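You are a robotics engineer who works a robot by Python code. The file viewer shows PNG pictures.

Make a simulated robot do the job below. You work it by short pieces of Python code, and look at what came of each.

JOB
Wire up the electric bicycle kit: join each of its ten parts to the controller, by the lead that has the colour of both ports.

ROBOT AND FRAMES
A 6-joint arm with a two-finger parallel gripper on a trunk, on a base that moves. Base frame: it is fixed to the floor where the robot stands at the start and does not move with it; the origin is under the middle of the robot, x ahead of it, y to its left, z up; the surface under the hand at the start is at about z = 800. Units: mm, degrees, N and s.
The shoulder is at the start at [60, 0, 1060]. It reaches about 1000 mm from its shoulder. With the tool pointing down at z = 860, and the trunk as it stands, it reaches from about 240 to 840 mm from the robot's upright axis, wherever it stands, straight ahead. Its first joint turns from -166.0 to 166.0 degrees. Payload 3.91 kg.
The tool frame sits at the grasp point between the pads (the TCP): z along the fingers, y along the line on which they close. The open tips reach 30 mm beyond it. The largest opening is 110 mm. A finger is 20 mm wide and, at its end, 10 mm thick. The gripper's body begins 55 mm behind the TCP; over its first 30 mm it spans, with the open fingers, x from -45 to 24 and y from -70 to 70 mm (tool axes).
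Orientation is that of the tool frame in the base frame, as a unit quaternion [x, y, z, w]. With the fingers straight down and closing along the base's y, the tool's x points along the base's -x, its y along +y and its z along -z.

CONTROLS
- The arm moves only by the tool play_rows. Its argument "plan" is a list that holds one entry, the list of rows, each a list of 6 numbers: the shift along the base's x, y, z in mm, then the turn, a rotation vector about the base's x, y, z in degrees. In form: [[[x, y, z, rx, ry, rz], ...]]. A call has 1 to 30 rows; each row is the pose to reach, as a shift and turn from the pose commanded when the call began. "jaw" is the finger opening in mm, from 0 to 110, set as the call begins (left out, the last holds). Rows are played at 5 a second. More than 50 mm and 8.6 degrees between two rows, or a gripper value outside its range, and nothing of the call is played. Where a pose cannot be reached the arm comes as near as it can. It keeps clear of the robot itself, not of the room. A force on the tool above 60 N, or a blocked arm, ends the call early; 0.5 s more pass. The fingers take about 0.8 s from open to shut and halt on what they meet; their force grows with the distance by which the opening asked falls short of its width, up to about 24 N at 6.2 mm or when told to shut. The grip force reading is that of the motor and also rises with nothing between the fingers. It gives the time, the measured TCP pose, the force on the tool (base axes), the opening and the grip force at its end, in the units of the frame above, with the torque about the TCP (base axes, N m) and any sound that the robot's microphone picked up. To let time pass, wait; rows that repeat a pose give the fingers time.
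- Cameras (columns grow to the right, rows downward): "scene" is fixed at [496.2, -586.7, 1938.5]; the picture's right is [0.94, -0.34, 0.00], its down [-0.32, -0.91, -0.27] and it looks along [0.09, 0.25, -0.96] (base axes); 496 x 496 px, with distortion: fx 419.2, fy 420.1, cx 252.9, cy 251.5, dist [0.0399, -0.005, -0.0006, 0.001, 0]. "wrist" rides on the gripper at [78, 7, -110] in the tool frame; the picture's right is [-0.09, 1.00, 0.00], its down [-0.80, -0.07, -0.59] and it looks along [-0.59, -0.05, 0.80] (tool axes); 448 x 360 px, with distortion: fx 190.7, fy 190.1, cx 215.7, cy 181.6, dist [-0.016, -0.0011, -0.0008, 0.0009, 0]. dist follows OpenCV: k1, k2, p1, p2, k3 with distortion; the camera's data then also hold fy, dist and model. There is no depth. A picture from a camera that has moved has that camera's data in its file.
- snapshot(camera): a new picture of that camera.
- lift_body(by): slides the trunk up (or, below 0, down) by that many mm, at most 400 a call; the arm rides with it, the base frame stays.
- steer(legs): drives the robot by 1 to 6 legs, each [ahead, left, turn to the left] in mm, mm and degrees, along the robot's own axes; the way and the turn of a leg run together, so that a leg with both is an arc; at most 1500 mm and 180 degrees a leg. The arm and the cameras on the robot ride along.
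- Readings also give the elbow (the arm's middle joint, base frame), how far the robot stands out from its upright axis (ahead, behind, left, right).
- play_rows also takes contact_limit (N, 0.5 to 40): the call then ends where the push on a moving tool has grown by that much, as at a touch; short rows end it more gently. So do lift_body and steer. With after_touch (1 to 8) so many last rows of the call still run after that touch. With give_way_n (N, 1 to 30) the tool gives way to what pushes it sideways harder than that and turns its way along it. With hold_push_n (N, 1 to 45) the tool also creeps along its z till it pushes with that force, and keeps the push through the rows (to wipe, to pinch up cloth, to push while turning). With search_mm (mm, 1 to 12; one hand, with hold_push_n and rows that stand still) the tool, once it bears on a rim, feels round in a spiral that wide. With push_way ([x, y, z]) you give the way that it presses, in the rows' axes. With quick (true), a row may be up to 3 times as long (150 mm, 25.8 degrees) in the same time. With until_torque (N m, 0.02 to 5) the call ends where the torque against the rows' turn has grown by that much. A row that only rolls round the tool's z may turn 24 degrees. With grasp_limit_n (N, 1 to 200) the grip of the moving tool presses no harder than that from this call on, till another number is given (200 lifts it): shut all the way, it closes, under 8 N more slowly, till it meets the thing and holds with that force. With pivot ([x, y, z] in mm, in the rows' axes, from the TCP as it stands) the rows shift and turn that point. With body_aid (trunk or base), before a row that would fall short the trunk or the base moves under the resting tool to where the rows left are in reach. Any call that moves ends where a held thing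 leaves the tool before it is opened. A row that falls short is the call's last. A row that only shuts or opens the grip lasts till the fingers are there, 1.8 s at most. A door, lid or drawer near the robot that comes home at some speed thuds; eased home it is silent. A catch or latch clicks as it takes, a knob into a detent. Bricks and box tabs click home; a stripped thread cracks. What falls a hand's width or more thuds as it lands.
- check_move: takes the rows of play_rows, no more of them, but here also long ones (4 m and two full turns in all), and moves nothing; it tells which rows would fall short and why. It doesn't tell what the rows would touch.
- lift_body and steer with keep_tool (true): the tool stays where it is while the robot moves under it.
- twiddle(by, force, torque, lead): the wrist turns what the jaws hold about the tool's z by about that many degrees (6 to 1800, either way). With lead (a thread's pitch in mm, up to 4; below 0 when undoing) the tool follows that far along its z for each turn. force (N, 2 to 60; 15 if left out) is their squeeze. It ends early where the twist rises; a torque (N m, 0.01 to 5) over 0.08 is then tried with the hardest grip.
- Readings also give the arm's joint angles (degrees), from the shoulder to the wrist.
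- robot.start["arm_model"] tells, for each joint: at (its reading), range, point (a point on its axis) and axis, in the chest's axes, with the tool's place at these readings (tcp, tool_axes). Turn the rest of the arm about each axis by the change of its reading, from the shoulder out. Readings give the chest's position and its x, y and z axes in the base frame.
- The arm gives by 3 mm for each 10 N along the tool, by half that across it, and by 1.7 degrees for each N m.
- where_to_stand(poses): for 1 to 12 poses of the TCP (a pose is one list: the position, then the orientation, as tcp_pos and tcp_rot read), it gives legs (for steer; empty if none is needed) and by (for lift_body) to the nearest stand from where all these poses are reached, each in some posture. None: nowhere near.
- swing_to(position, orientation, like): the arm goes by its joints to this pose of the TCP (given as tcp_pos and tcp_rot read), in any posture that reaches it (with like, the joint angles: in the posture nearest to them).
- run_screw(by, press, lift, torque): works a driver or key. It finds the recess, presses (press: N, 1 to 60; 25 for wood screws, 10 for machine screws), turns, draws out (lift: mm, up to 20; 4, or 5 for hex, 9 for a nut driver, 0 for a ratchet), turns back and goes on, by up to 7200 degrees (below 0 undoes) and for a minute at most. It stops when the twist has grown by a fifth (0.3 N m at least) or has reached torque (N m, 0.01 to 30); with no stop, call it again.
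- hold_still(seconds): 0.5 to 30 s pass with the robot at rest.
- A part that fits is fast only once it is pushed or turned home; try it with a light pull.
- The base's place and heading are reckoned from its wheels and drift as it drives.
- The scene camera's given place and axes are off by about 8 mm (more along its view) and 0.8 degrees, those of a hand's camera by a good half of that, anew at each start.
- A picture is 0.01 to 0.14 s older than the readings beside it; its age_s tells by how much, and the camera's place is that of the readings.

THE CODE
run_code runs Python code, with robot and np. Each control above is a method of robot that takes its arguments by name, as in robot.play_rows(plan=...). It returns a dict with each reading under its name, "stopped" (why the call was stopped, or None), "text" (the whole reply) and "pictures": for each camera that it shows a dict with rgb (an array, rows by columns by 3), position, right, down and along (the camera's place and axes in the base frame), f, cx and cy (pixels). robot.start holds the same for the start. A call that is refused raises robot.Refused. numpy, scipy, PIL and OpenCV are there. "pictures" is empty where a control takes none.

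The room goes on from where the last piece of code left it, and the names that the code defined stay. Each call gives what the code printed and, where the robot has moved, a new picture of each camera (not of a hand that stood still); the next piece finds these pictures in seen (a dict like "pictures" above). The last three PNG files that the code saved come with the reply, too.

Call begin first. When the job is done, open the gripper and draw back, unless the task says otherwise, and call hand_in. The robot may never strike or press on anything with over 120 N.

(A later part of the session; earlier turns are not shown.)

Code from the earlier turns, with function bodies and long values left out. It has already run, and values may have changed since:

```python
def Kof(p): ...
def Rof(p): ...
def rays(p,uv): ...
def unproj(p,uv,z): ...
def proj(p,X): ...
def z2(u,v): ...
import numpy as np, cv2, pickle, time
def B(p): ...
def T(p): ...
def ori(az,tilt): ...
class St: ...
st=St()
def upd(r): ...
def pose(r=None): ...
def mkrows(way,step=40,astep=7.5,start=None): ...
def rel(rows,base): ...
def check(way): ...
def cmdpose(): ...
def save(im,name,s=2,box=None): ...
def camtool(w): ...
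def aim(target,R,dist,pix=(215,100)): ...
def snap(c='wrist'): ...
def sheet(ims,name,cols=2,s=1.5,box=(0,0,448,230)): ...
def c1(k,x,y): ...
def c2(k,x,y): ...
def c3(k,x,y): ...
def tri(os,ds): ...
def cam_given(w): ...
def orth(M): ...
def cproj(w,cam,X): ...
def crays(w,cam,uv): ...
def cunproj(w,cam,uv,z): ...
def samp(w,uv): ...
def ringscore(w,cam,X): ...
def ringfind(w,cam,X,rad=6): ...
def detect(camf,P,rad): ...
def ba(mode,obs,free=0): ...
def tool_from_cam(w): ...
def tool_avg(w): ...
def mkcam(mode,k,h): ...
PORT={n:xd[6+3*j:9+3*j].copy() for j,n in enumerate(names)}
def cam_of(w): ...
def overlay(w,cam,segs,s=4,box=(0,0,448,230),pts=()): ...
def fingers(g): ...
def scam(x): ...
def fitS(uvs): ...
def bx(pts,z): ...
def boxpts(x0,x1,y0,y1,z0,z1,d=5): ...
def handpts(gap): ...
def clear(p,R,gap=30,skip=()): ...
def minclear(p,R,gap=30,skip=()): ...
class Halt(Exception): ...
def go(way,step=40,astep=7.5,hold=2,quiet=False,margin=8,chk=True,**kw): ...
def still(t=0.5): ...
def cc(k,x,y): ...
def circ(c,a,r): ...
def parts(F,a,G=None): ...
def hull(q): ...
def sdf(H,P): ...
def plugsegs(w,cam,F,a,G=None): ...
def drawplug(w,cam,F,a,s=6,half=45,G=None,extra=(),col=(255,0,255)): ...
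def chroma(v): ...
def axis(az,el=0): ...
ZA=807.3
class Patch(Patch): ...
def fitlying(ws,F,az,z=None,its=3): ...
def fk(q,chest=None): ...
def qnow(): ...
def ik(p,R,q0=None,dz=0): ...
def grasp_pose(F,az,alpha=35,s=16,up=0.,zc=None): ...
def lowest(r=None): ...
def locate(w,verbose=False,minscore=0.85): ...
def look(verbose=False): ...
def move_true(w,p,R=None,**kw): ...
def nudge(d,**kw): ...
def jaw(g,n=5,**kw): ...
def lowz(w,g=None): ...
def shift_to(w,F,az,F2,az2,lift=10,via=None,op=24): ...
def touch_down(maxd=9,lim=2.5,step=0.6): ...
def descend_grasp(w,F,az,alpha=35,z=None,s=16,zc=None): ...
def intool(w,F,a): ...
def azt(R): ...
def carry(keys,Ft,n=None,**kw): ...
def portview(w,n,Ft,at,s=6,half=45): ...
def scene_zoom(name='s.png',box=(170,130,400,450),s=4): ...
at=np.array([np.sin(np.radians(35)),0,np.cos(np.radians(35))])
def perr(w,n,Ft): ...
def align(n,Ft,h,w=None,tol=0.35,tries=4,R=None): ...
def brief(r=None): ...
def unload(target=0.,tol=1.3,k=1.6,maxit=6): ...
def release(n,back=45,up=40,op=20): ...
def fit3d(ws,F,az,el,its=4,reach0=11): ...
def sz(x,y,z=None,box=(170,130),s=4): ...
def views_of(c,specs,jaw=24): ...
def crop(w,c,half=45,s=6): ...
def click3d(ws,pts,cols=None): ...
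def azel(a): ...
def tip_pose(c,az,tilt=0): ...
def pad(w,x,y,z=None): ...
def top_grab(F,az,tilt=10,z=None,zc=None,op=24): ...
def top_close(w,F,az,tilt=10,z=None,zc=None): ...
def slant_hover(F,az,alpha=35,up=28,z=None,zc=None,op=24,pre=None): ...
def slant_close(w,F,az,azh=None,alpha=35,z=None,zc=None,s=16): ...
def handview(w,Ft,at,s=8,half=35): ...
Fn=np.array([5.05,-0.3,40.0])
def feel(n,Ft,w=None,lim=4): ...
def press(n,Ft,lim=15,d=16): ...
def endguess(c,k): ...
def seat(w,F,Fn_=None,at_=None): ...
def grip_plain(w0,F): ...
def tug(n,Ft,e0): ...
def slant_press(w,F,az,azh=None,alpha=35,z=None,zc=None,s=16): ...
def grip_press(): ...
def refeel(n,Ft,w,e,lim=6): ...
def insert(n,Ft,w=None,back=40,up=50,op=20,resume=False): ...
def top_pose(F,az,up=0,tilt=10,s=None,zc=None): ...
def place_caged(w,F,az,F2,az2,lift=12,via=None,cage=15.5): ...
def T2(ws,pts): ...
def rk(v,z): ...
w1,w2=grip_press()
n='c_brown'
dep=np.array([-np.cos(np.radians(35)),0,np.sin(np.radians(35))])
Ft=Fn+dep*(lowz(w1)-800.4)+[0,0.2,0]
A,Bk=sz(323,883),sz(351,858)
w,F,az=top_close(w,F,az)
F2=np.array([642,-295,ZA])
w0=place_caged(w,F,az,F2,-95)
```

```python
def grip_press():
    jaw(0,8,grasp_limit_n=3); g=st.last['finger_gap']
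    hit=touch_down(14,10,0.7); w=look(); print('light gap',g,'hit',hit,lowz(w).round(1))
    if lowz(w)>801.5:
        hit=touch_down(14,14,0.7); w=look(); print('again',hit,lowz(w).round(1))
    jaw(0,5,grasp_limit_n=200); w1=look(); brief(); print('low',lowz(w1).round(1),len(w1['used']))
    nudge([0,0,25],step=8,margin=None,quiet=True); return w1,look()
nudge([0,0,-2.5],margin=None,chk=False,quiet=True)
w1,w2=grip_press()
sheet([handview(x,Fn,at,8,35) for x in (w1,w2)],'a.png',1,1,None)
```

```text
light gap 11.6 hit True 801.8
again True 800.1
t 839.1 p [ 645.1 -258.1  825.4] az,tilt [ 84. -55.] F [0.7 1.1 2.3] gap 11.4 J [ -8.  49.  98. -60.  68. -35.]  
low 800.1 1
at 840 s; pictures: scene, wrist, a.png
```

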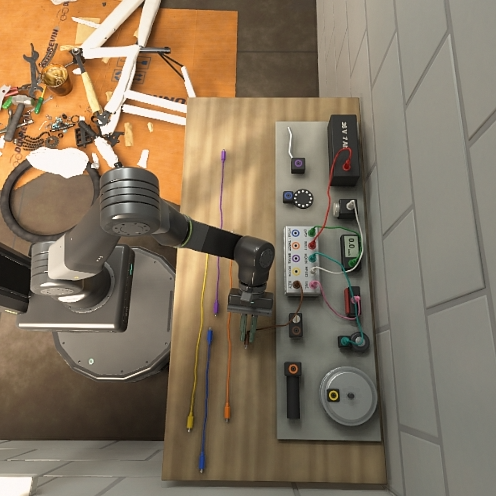

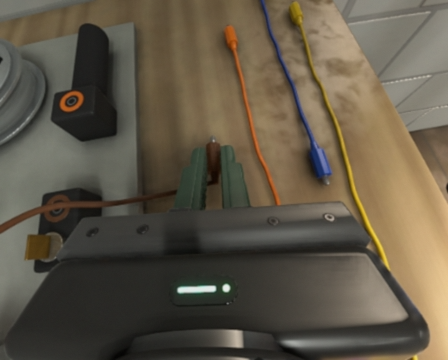

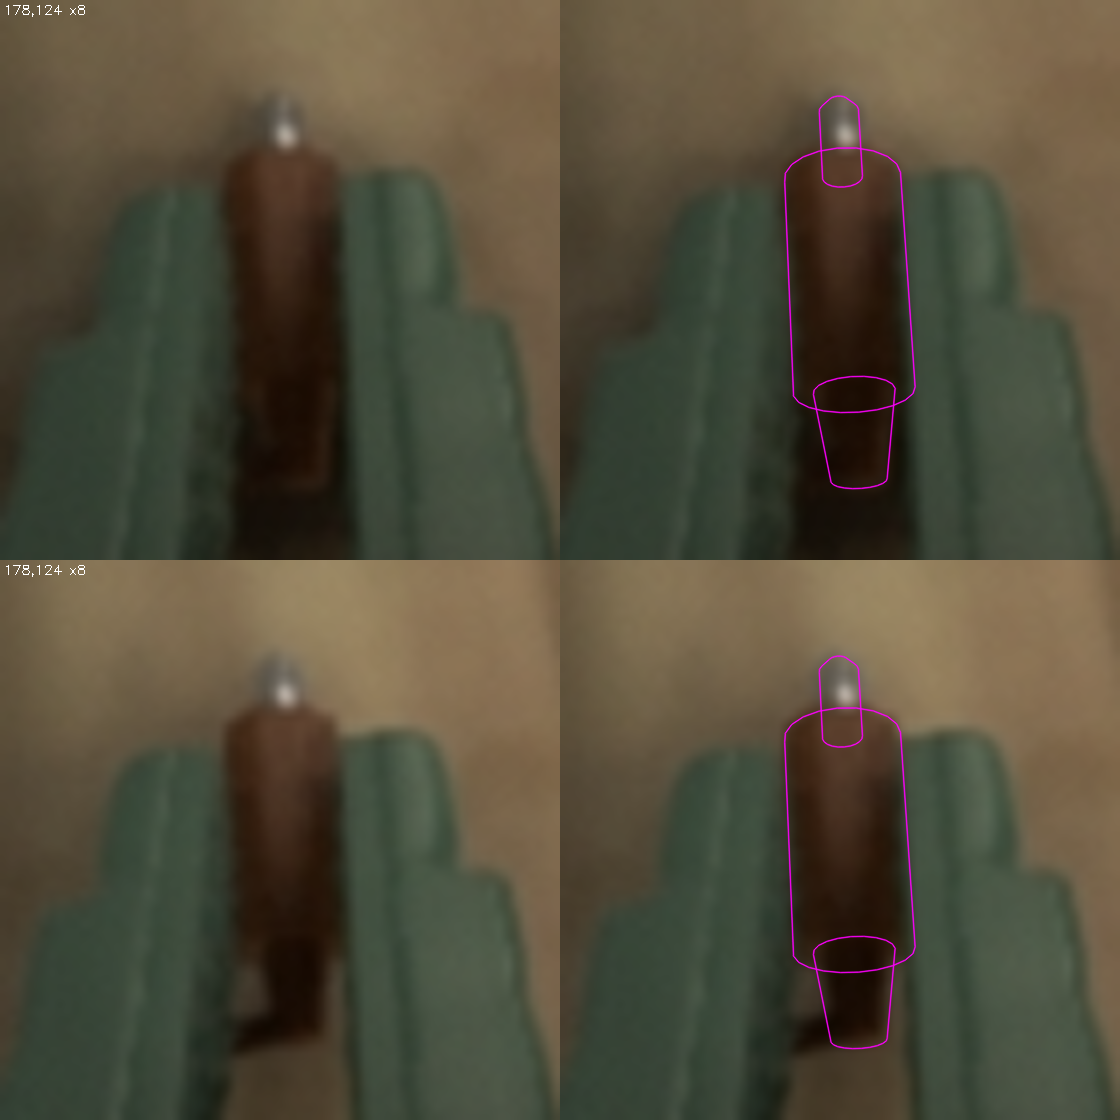

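```python
Ft=Fn.copy(); n='p_brown'
carry([((650,-285,890),None,-45),((700,-285,930),82,0),((750,-280,925),82,30),(PORT[n]+[0,-8,50],82,35),(PORT[n]+[0,0,22],82,35)],Ft,step=15,margin=6)
w=look(True); print(perr(w,n,Ft))
save(portview(w,n,Ft,at),'a.png',1); scene_zoom();
```

```text
t 845.3 p [ 766.6 -272.9  901.5] az,tilt [82. 35.] F [ 0.   0.  -1.1] gap 11.4 J [  20.   51.   51.   34.   86. -107.]  
rings [] 
[ 0.47  2.23 20.76]
at 845 s; pictures: scene, wrist, a.png, s.png
```

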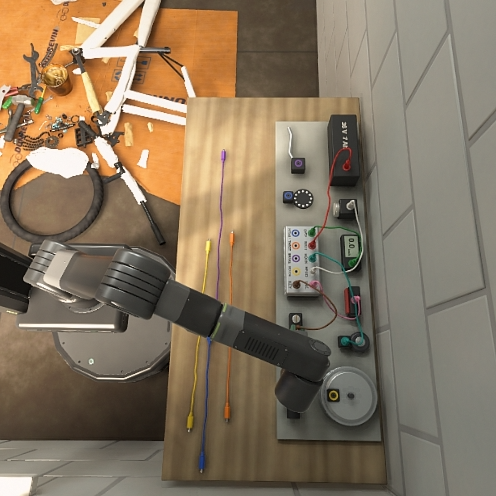

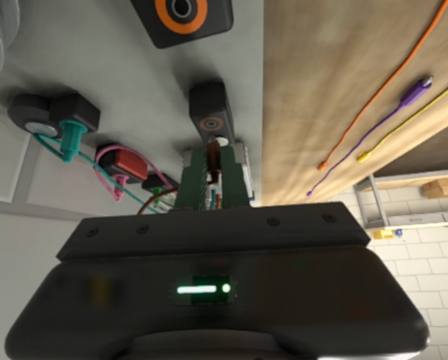

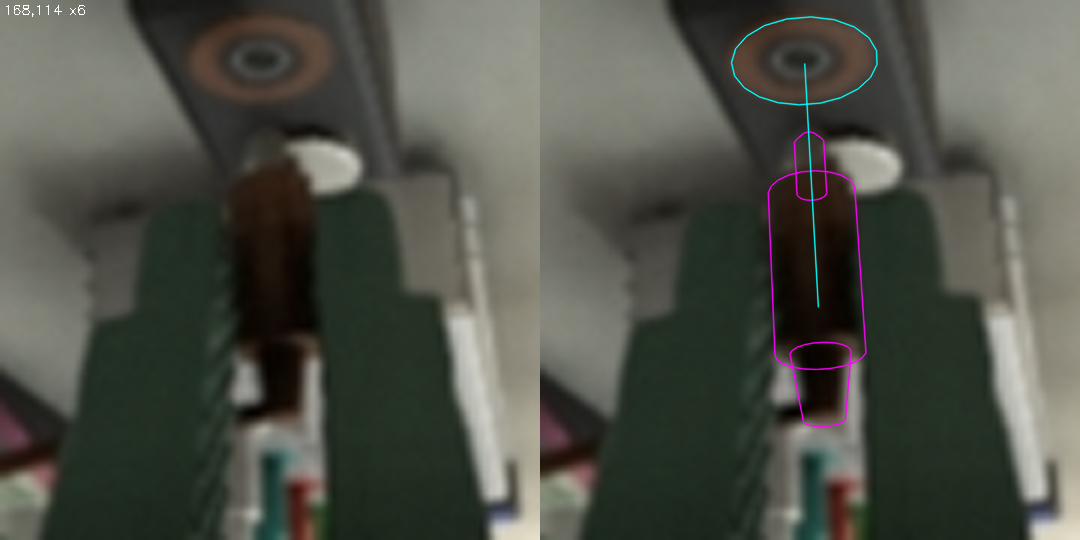

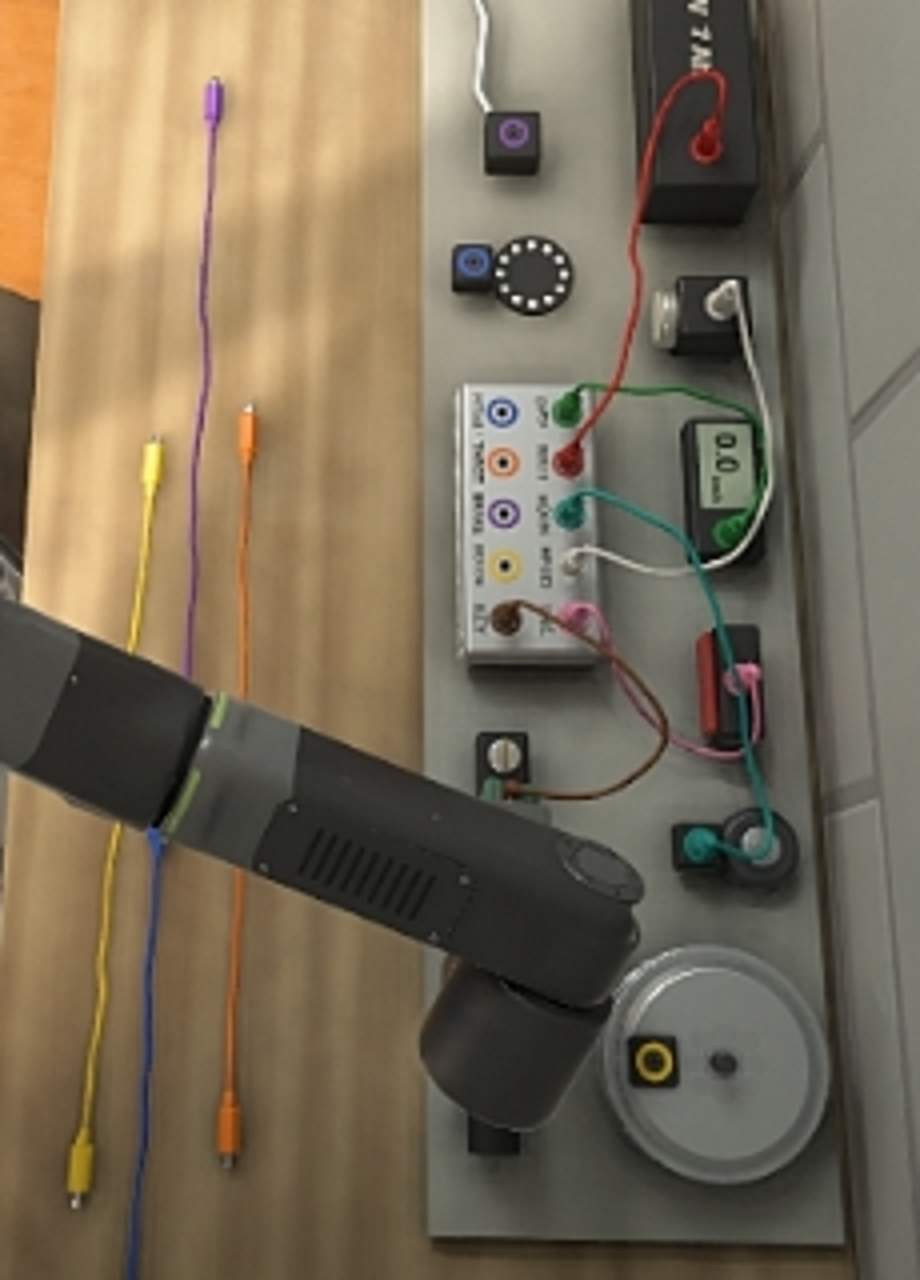

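```python
print(ringfind(w,w['cam'],PORT[n],3),PORT[n])
MINS=0.72
def look(verbose=False): return locate(snap(),verbose,MINS)
w=align(n,Ft,20)
ok=insert(n,Ft,w,back=35,up=70)
MINS=0.85
if ok: go([((720,-290,1000),ori(60,20)),((640,-230,1000),ori(0,5))],quiet=True)
sc=scene_zoom()
```

```text
(array([ 769.68, -257.69,  844.94]), np.float64(0.7084461450576782)) [ 769.35 -256.96  844.94]
aligned [ 0.31 -1.65 21.19] 1 rings
aligned [-0.06  0.65 12.58] 0 rings
t 855.5 p [ 767.1 -275.3  889.2] az,tilt [82. 35.] F [ 3.  -0.8  0.9] gap 11.4 J [  20.   52.   52.   34.   85. -108.] STOP 
felt [ 0.71 -0.11  8.83] 0
t 858.6 p [ 767.3 -275.3  887.4] az,tilt [82. 35.] F [ 1.8 -0.2  0.5] gap 11.4 J [  20.   52.   52.   34.   85. -108.] STOP 
refelt [ 0.05 -0.09  7.24] 1
t 862.5 p [ 766.1 -274.9  881.1] az,tilt [82. 35.] F [ 1.2 -0.1 -0.8] gap 11.4 J [  20.   52.   52.   34.   85. -108.] STOP snap
pressed [ 0.27  0.14 -0.05] 1 snap
pull stop True F [ 0.6 -1.1 -0.8] rose by 0.18 
t 866.8 p [ 763.9 -296.2  978.4] az,tilt [82. 35.] F [ 0.2 -0.   0.2] gap 20.5 J [  22.   48.   44.   34.   96. -102.]  
p_brown OK
at 870 s; pictures: scene, wrist, a.png, s.png
```

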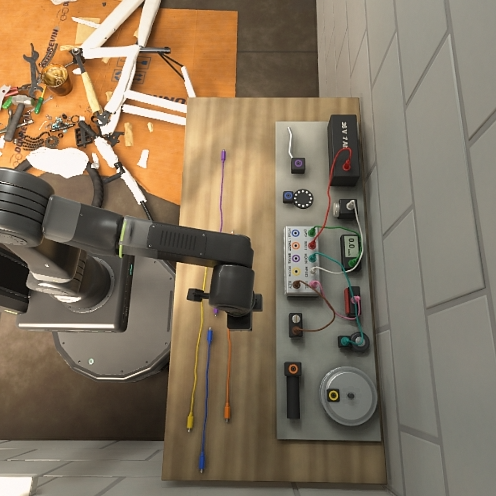

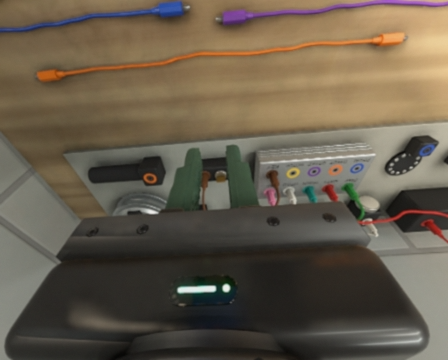

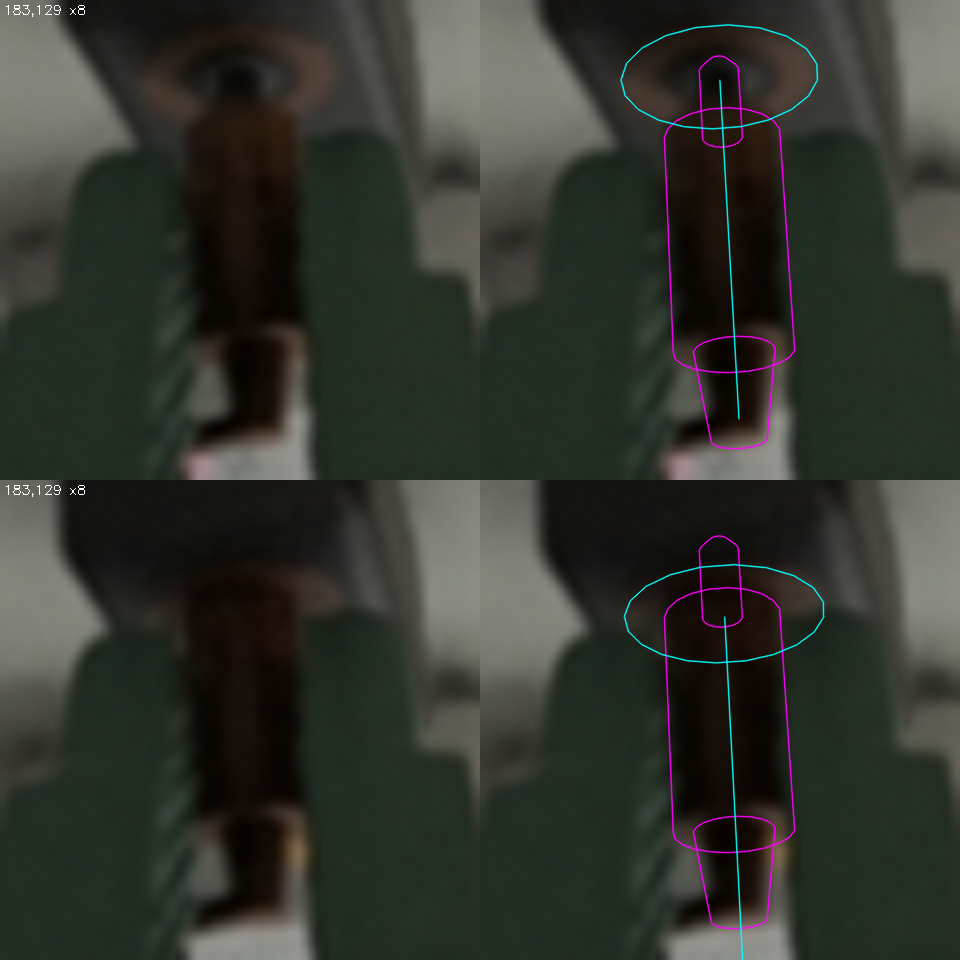

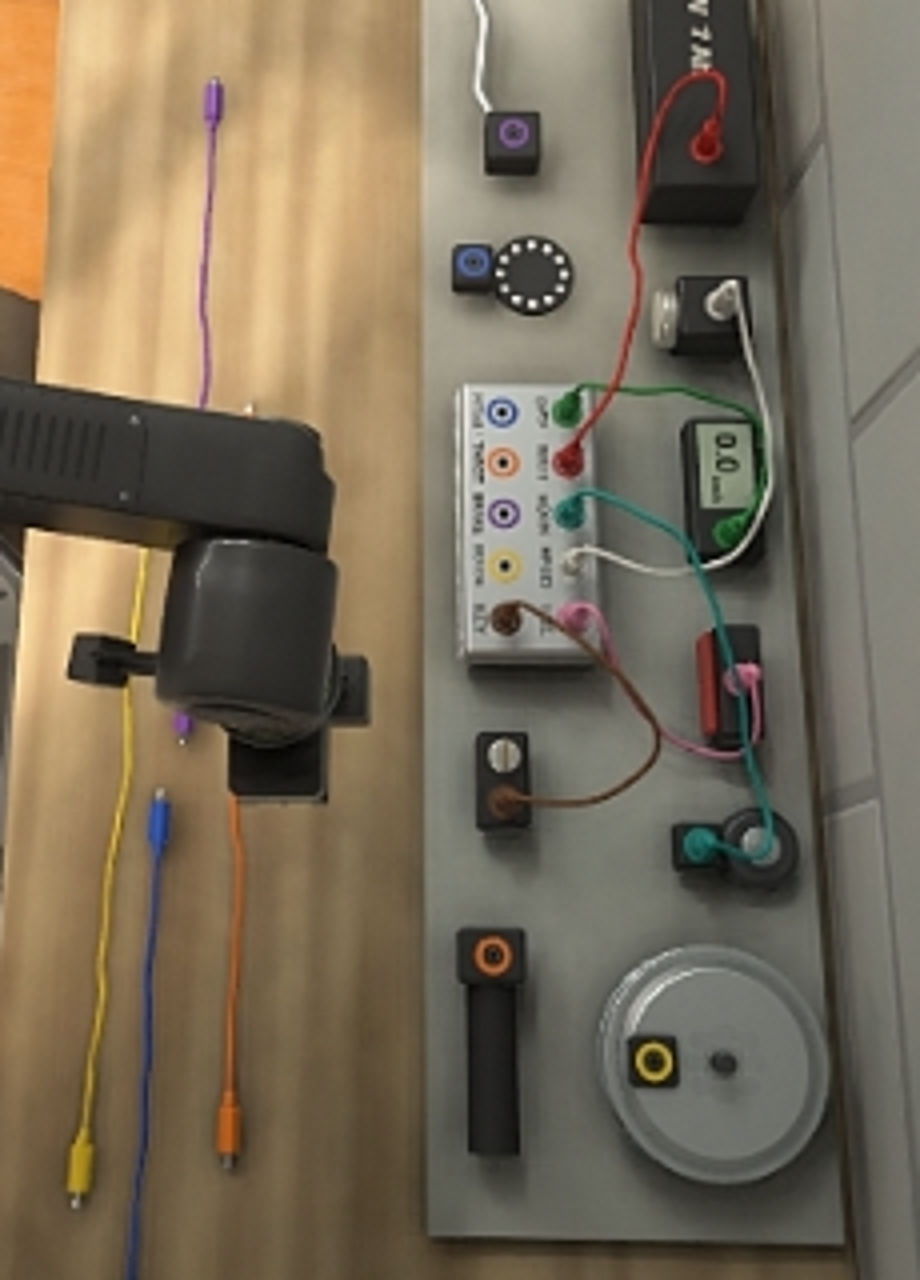

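```python
F,az=endguess('blue',0); p,R=grasp_pose(F,az,35,up=40); print(F,az,ik(p,R,np.array([20,40,100,50,90,50.]))[0].round())
w,F,az=slant_hover(F,az,op=21,pre=[((570,-270,930),ori(-70,-30))])
```

```text
[ 543.58 -256.59  807.3 ] 89.28208187023957 [36. 44. 82. 42. 93. 42.]
hover [ 542.57 -258.11  807.3 ] 90.0 0.088 0 {'fing': [('table', 0.8), ('board', 148.8), ('thr', 168.8)], 'body': [('table', 22.6), ('wall', 95.5), ('board', 109.5)]}
t 874.3 p [ 541.9 -291.6  854.7] az,tilt [-91. -55.] F [-0.5 -0.8  0.1] gap 20.5 J [37. 45. 82. 42. 92. 40.]
at 874 s; pictures: scene, wrist, a.png
```

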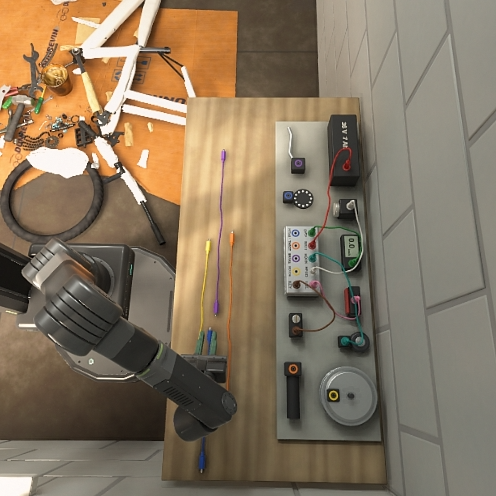

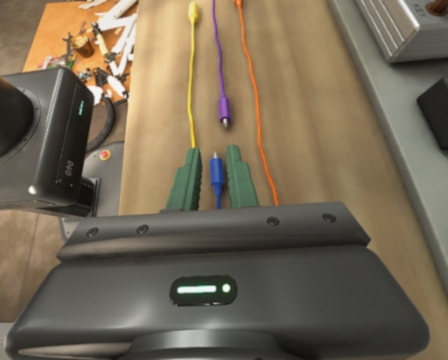

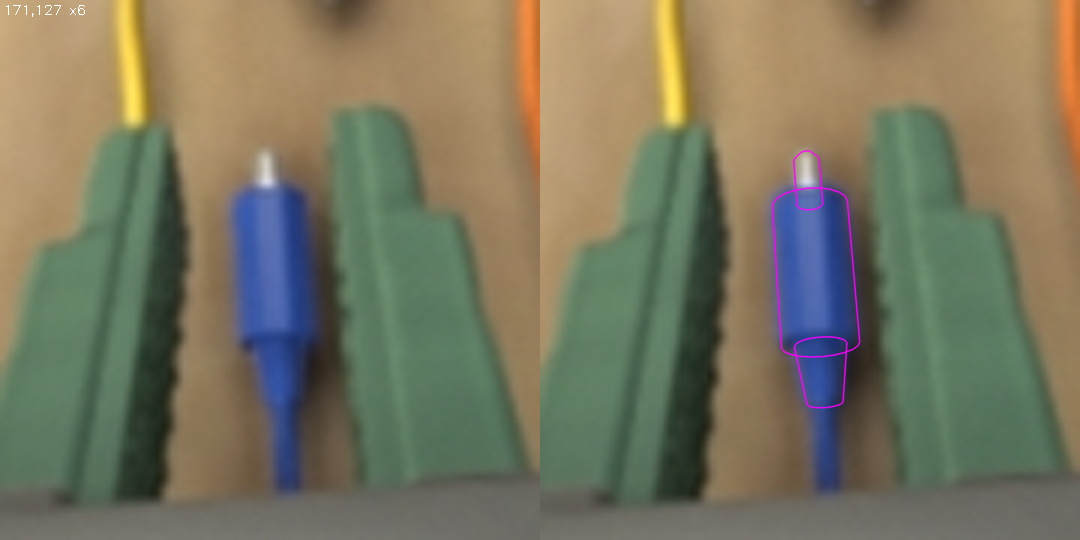

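```python
print(cunproj(w,w['cam'],[(193,147),(191,120)],803))
CORNER=np.array([-10,-2.5,30.])
w0,F,az=slant_press(w,F,az)
CORNER=np.array([-10,-0.7,30.])
w1,w2=grip_press()
sheet([handview(x,Fn,at,6,35) for x in (w0,w2)],'a.png',1,1,None)
```

```text
[[ 519.18 -237.51  803.  ]
 [ 517.95 -202.51  803.  ]]
{'fing': [('table', 0.8), ('board', 145.5), ('thr', 165.5)], 'body': [('table', 22.6), ('wall', 95.5), ('board', 107.8)]}
pre [ 542.72 -257.88  807.3 ] 90.1 0.067 corr [-0.7 -2.  -5.3] 0
low 804.65 F [ 542.63 -259.15  807.3 ] 90.1 0 in tool (array([ 1.33, -2.67, 41.59]), array([ 0.57, -0.  ,  0.82])) force [-0.1, -0.5, 0.1]
light gap 12.0 hit True 800.4
t 883.5 p [ 546.  -294.2  826.5] az,tilt [-90. -55.] F [-1.3  0.7  2.9] gap 11.4 J [36. 48. 82. 41. 90. 38.]  
low 800.4 0
at 885 s; pictures: scene, wrist, a.png
```

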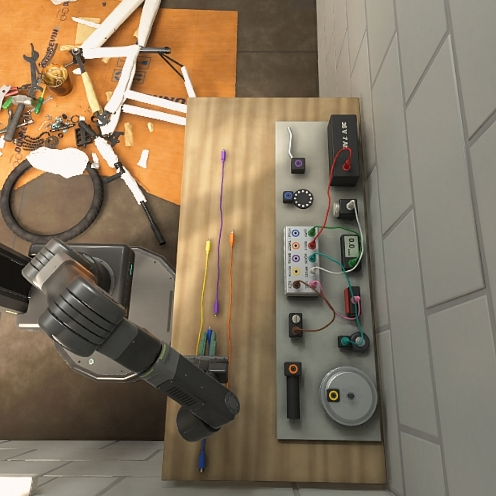

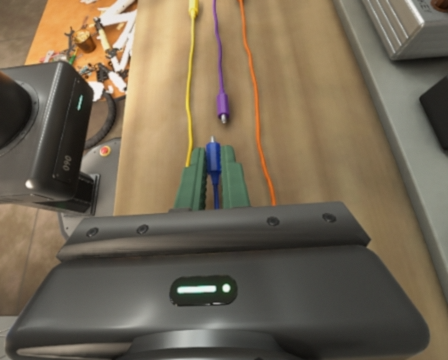

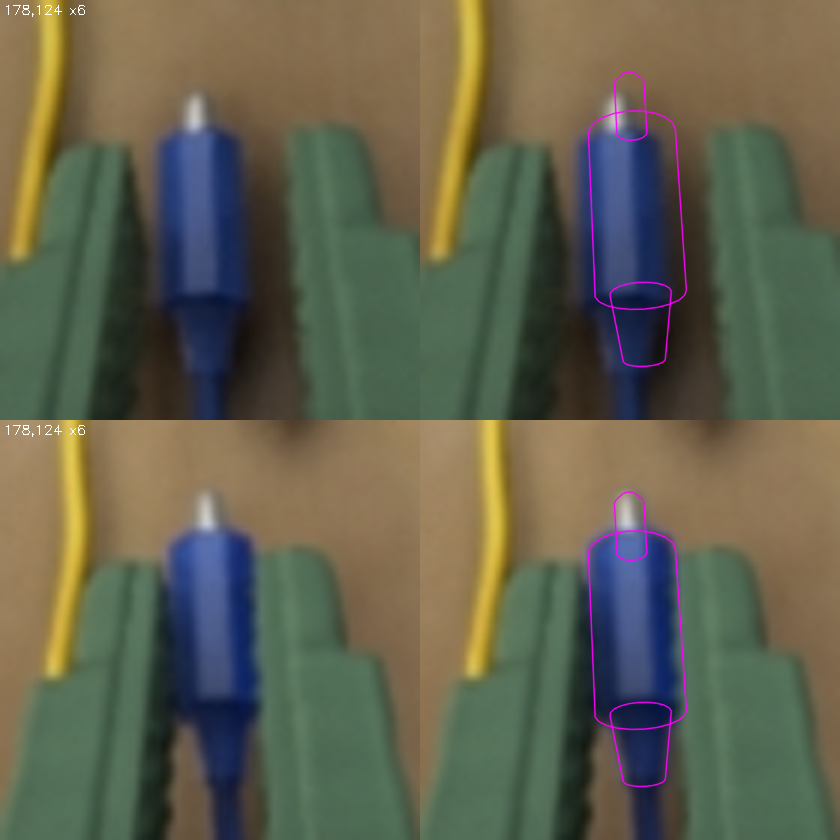

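```python
Ft=Fn.copy(); n='c_blue'
carry([((545,-262,950),None,-35),((547,-265,1110),-90,0),((600,-100,1115),-20,5),((630,60,1115),70,8),((635,110,1112),90,8)],Ft,step=18)
still(2.5)
carry([((635,108,1060),90,8),((645,70,1000),90,10),((690,25,950),65,22),(PORT[n]+[-15,-3,55],35,35),(PORT[n]+[0,0,22],30,35)],Ft,step=15,margin=6)
w=look(True); print(perr(w,n,Ft))
save(portview(w,n,Ft,at),'a.png',1); scene_zoom(box=(170,100,400,420));
```

```text
Traceback (most recent call last):
  File "code98", line 3, in <module>
    carry([((545,-262,950),None,-35),((547,-265,1110),-90,0),((600,-100,1115),-20,5),((630,60,1115),70,8),((635,110,1112),90,8)],Ft,step=18)
    ~~~~~^^^^^^^^^^^^^^^^^^^^^^^^^^^^^^^^^^^^^^^^^^^^^^^^^^^^^^^^^^^^^^^^^^^^^^^^^^^^^^^^^^^^^^^^^^^^^^^^^^^^^^^^^^^^^^^^^^^^^^^^^^^^^^^^^^^
Halt: would fall short: row 30 (row 30: joint 6 at its end (1 is at the shoulder); short by 10.0 mm and 117.0 degrees; another posture of the arm reaches the last pose; with body_aid the robot looks for a place from which the rows are in reach)
at 885 s; pictures: scene, wrist
```

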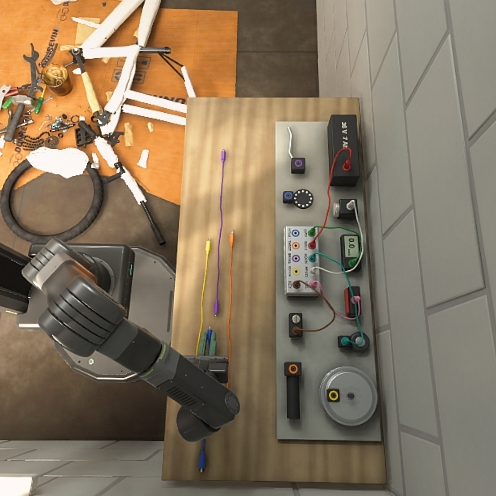

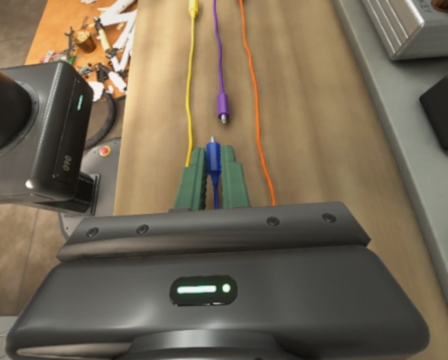

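```python
carry([((545,-262,950),None,-35),((547,-265,1110),-90,0),((600,-100,1115),-20,5)],Ft,step=18)
carry([((630,60,1115),70,8),((635,110,1112),90,8)],Ft,step=18)
still(2.5)
carry([((635,108,1060),90,8),((645,70,1000),90,10),((690,25,950),65,22),(PORT[n]+[-15,-3,55],35,35),(PORT[n]+[0,0,22],30,35)],Ft,step=15,margin=6)
w=look(True); print(perr(w,n,Ft))
save(portview(w,n,Ft,at),'a.png',1); scene_zoom(box=(170,100,400,420));
```

```text
t 891.7 p [ 599.7  -98.7 1155.2] az,tilt [-20.   5.] F [ 0.5  0.9 -0.6] gap 11.4 J [-13.  13.  69.  -3.  94.  33.]  
t 896.8 p [ 636.8  107.8 1151.7] az,tilt [90.  8.] F [ 0.2 -0.2 -0.5] gap 11.4 J [-31.  25.  52.   7.  98. -58.]  
t 905.2 p [751.2  -3.8 911.3] az,tilt [30. 35.] F [-0.2  0.7 -0.5] gap 11.4 J [-15.  33.  85.  18.  30. -29.]  
rings ['c_blue', 'c_orange', 'c_purple', 'c_yellow'] (array([-0.11,  0.13,  0.36, -0.02, -0.02,  0.08]), np.float64(0.1))
[-2.62  0.03 23.47]
at 905 s; pictures: scene, wrist, a.png, s.png
```

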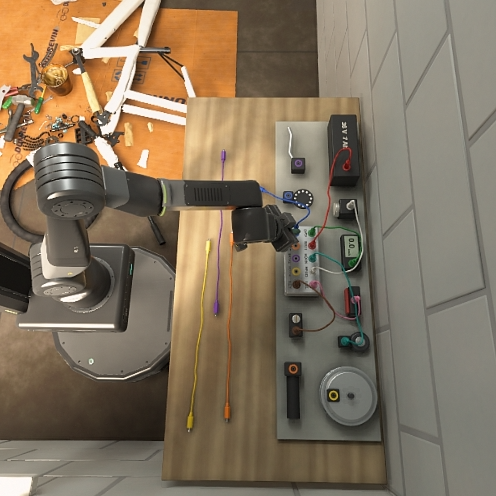

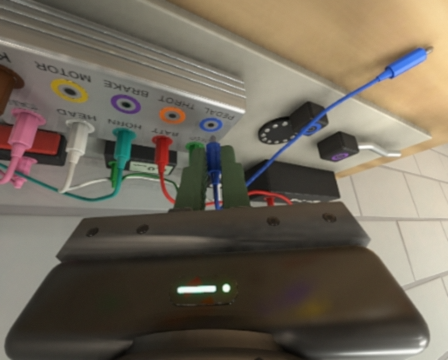

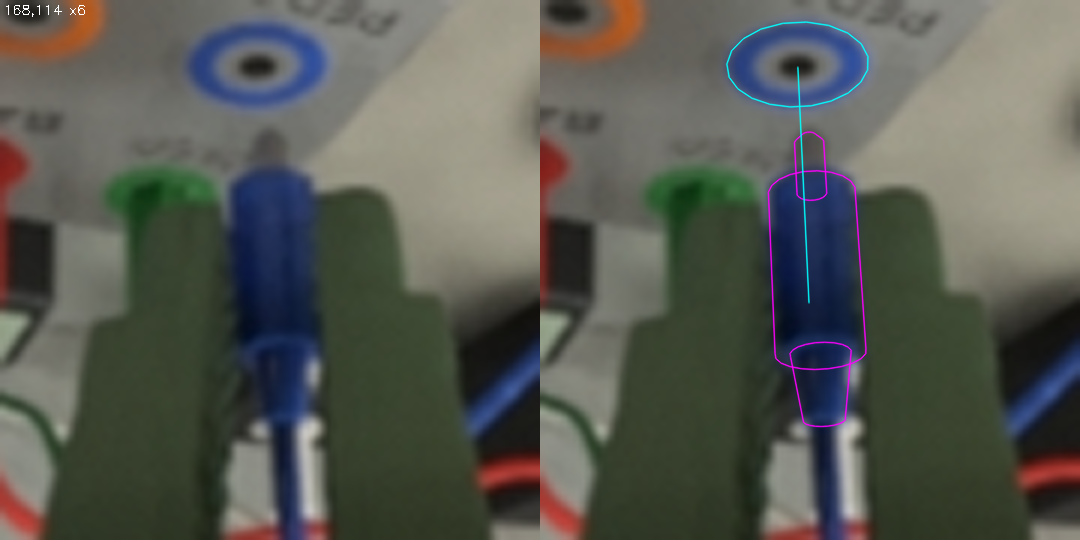

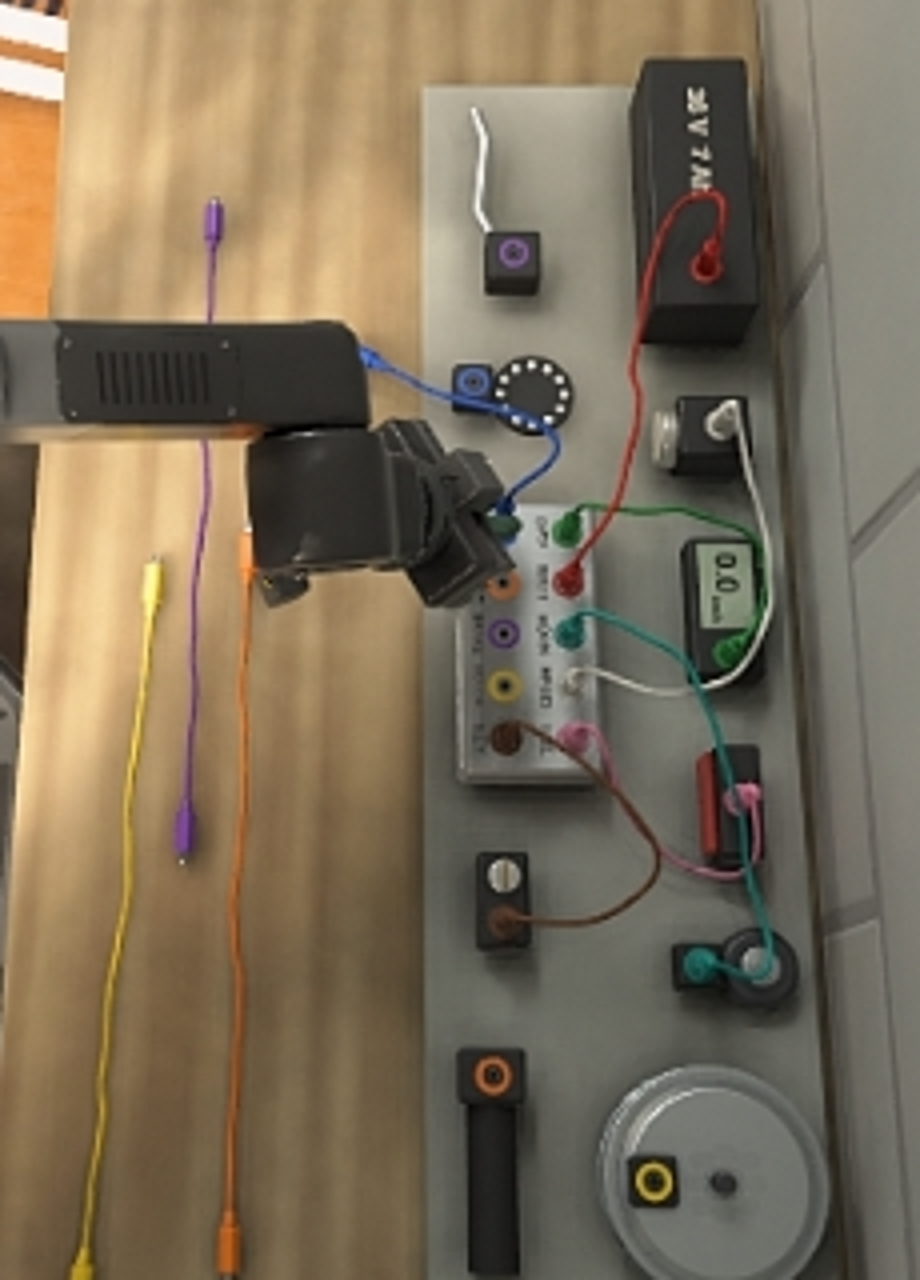

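```python
ok=insert(n,Fn+0.3*at,w)
if ok: go(((660,-40,1000),ori(0,10)),quiet=True)
sc=scene_zoom(box=(170,100,400,420))
```

```text
aligned [-0.39  0.59 12.56] 3 rings
t 912.0 p [753.4  -3.5 895. ] az,tilt [30. 35.] F [ 0.3 -0.8 -0.7] gap 11.4 J [-15.  35.  85.  19.  28. -30.] STOP 
felt [ 0.25 -0.03  6.84] 3
t 916.3 p [753.5  -4.8 888.2] az,tilt [30. 35.] F [-2.3 -0.7  1.4] gap 11.4 J [-14.  35.  85.  20.  27. -31.] STOP snap
pressed [ 0.08 -0.07  0.1 ] 3 snap
pull stop True F [-1.  -1.6 -2. ] rose by 0.01 
t 922.6 p [734.7 -14.8 973.9] az,tilt [30. 35.] F [ 0.4 -0.8 -0.7] gap 20.2 J [-14.  26.  84.  15.  37. -26.]  
c_blue OK
at 925 s; pictures: scene, wrist, a.png, s.png
```

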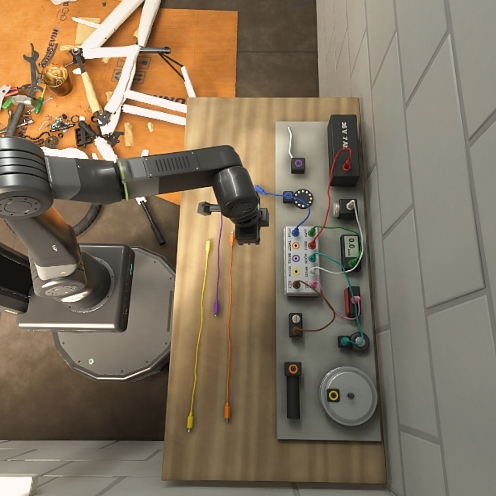

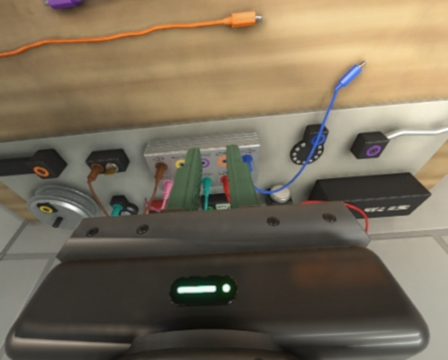

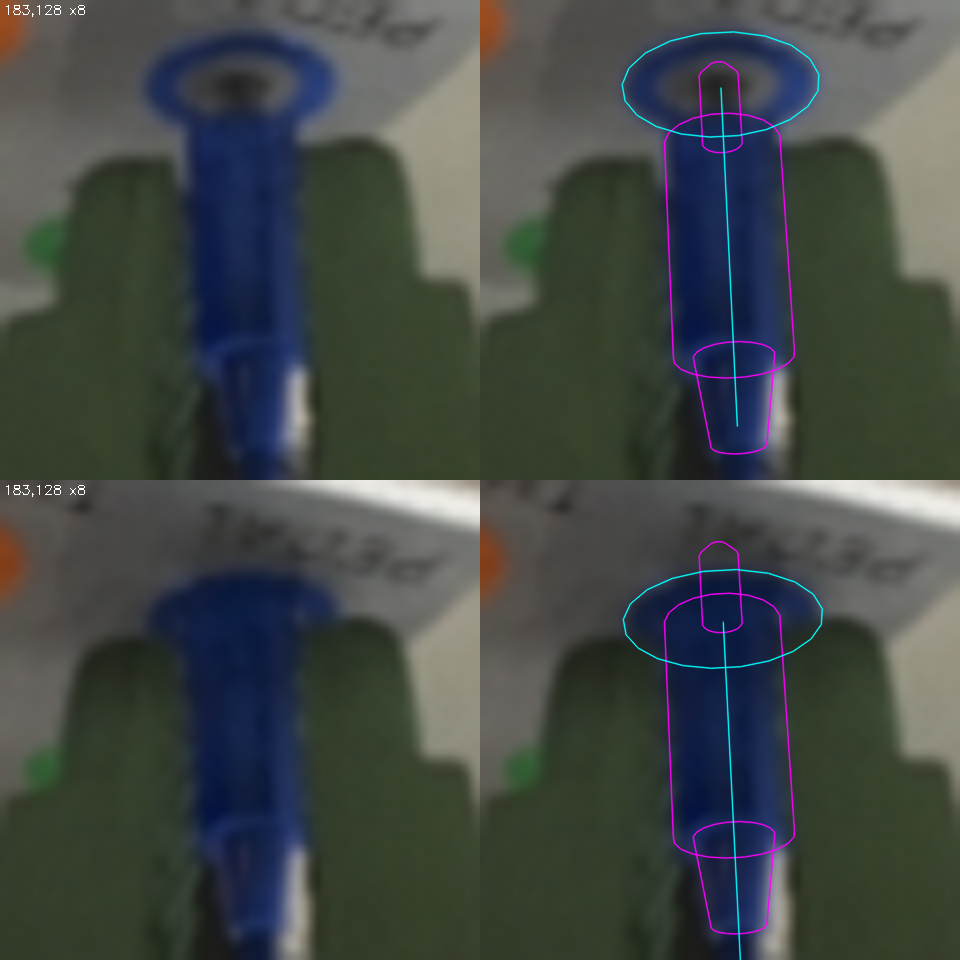

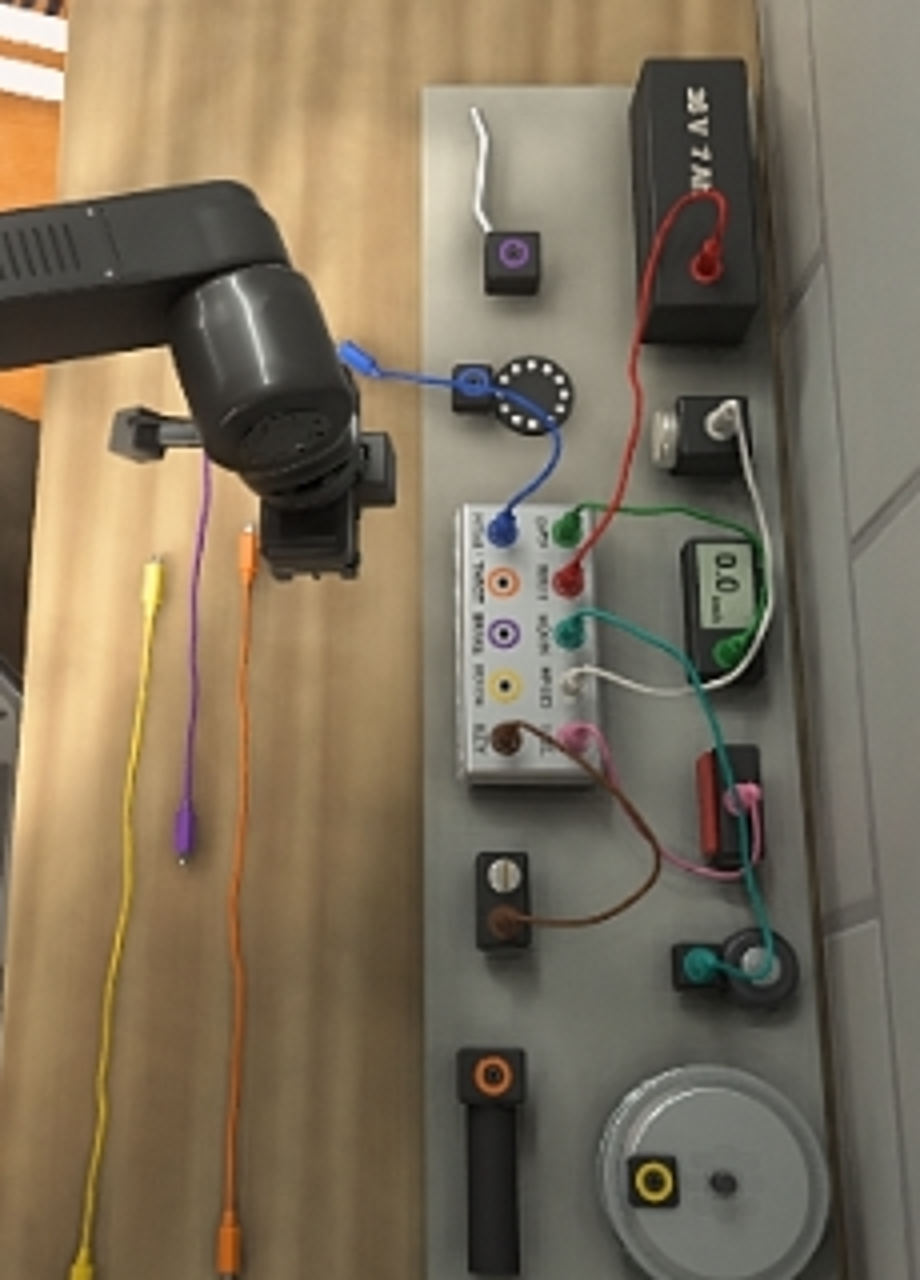

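```python
bxx=(170,100)
A,Bk=sz(345,347,box=bxx),sz(369,368,box=bxx); F=A; az=azel(A-Bk)[0]; print(F,az)
TS=7
w,F,az=top_grab(F,az)
save(drawplug(w,w['cam'],F,axis(az)),'b.png',1)
w,F,az=top_close(w,F,az)
F2=np.array([642,175,ZA])
w0=place_caged(w,F,az,F2,95)
save(handview(w0,Fn,at,8,35),'a.png',1)
```

```text
[660.55 163.89 807.3 ] 137.09883171517805
top [658.94 163.41 807.3 ] 142.7 0.074 {'fing': [('table', 1.0), ('board', 29.8), ('ped', 56.7)], 'body': [('ped', 46.7), ('brake', 49.0), ('peddisc', 67.3)]}
hit True 801.4 [658.89 162.64 807.3 ] 142.9 (array([ 8.39, -0.95, 27.24]), array([ 0.98, -0.01,  0.17]))
t 933.1 p [669.5 154.8 832.5] az,tilt [-37. -10.] F [-0.6 -0.6  0.5] gap 11.3 J [-32.  48.  68.  10.  68.  65.]  
placed True [639.26 175.37 807.3 ] 105.1 corner s 17.5 gap 15.7
{'fing': [('table', 3.3), ('board', 51.0), ('ped', 68.3)], 'body': [('table', 25.1), ('ped', 27.7), ('board', 28.6)]}
low 803.7 force [-0.1, -1.0, -0.2]
at 944 s; pictures: scene, wrist, b.png, a.png
```

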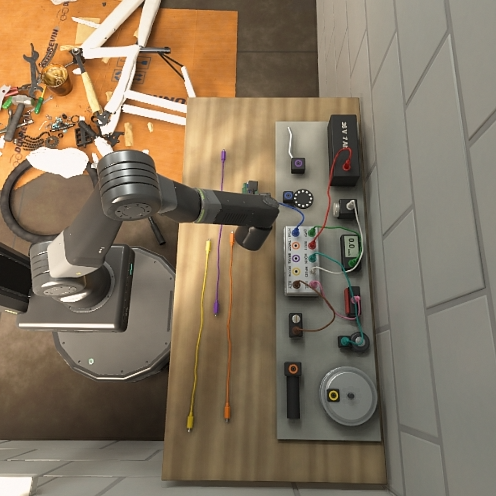

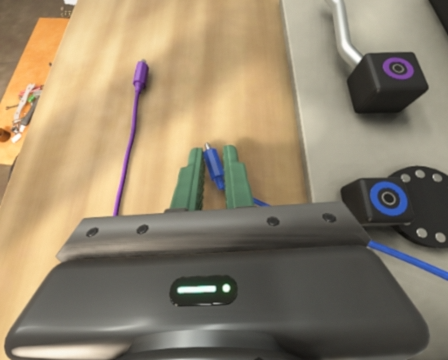

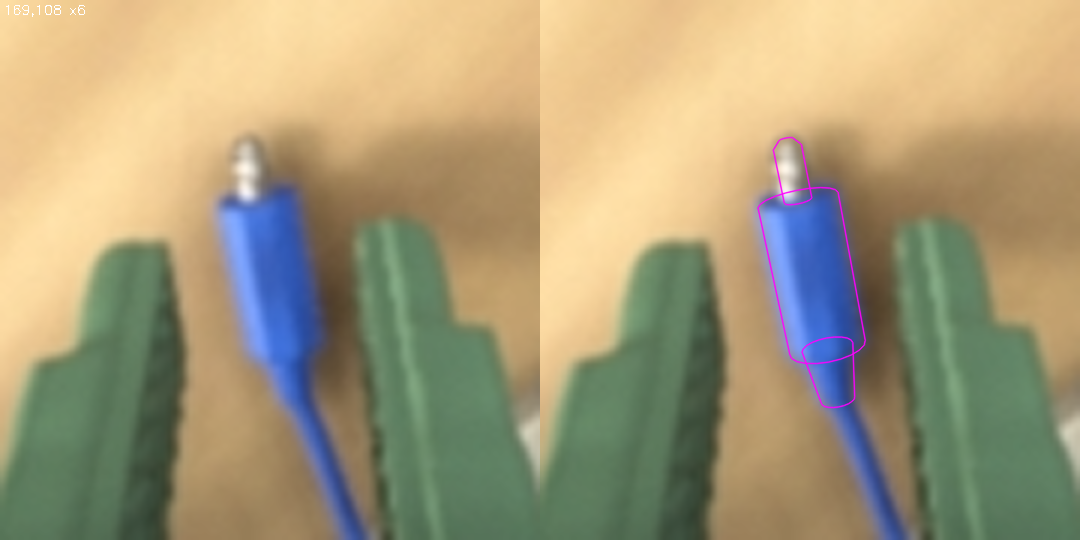

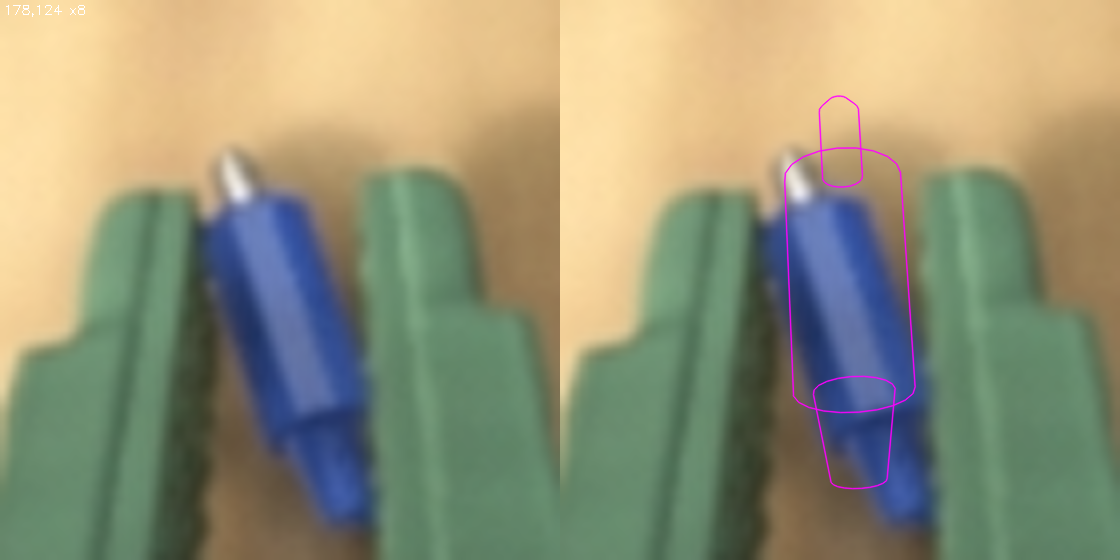

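```python
nudge(axis(95)*-3.5+[0,0,-1],margin=None,chk=False,quiet=True); w0=look()
w1,w2=grip_press()
sheet([handview(x,Fn,at,6,35) for x in (w0,w2)],'a.png',1,1,None)
for a in (-70,-50,-30):
    R=ori(a,35); p=PORT['p_blue']-R@Fn; print(a,ik(p,R,np.array([-30,50,70,-40,60,100.]))[0].round(),clear(p,R,20,skip=('ped',)))
```

```text
light gap 11.7 hit True 799.8
t 951.2 p [644.1 137.6 826.6] az,tilt [-86. -55.] F [-1.5 -0.1  2.6] gap 11.4 J [-14.  47.  82.  66.  62.  60.]  
low 799.8 2
-70 [-40.  56.  58. -33.  81. 120.] {'fing': [('peddisc', 21.7), ('board', 31.7), ('table', 42.9)], 'body': [('brake', 60.8), ('lever', 76.6), ('batt', 81.8)]}
-50 [-40.  50.  71. -39.  65. 109.] {'fing': [('peddisc', 22.4), ('board', 31.7), ('table', 42.9)], 'body': [('brake', 60.8), ('lever', 71.8), ('board', 90.8)]}
-30 [-39.  45.  81. -45.  49.  98.] {'fing': [('peddisc', 25.5), ('board', 31.7), ('table', 42.9)], 'body': [('brake', 70.0), ('lever', 76.2), ('board', 90.8)]}
at 953 s; pictures: scene, wrist, a.png
```

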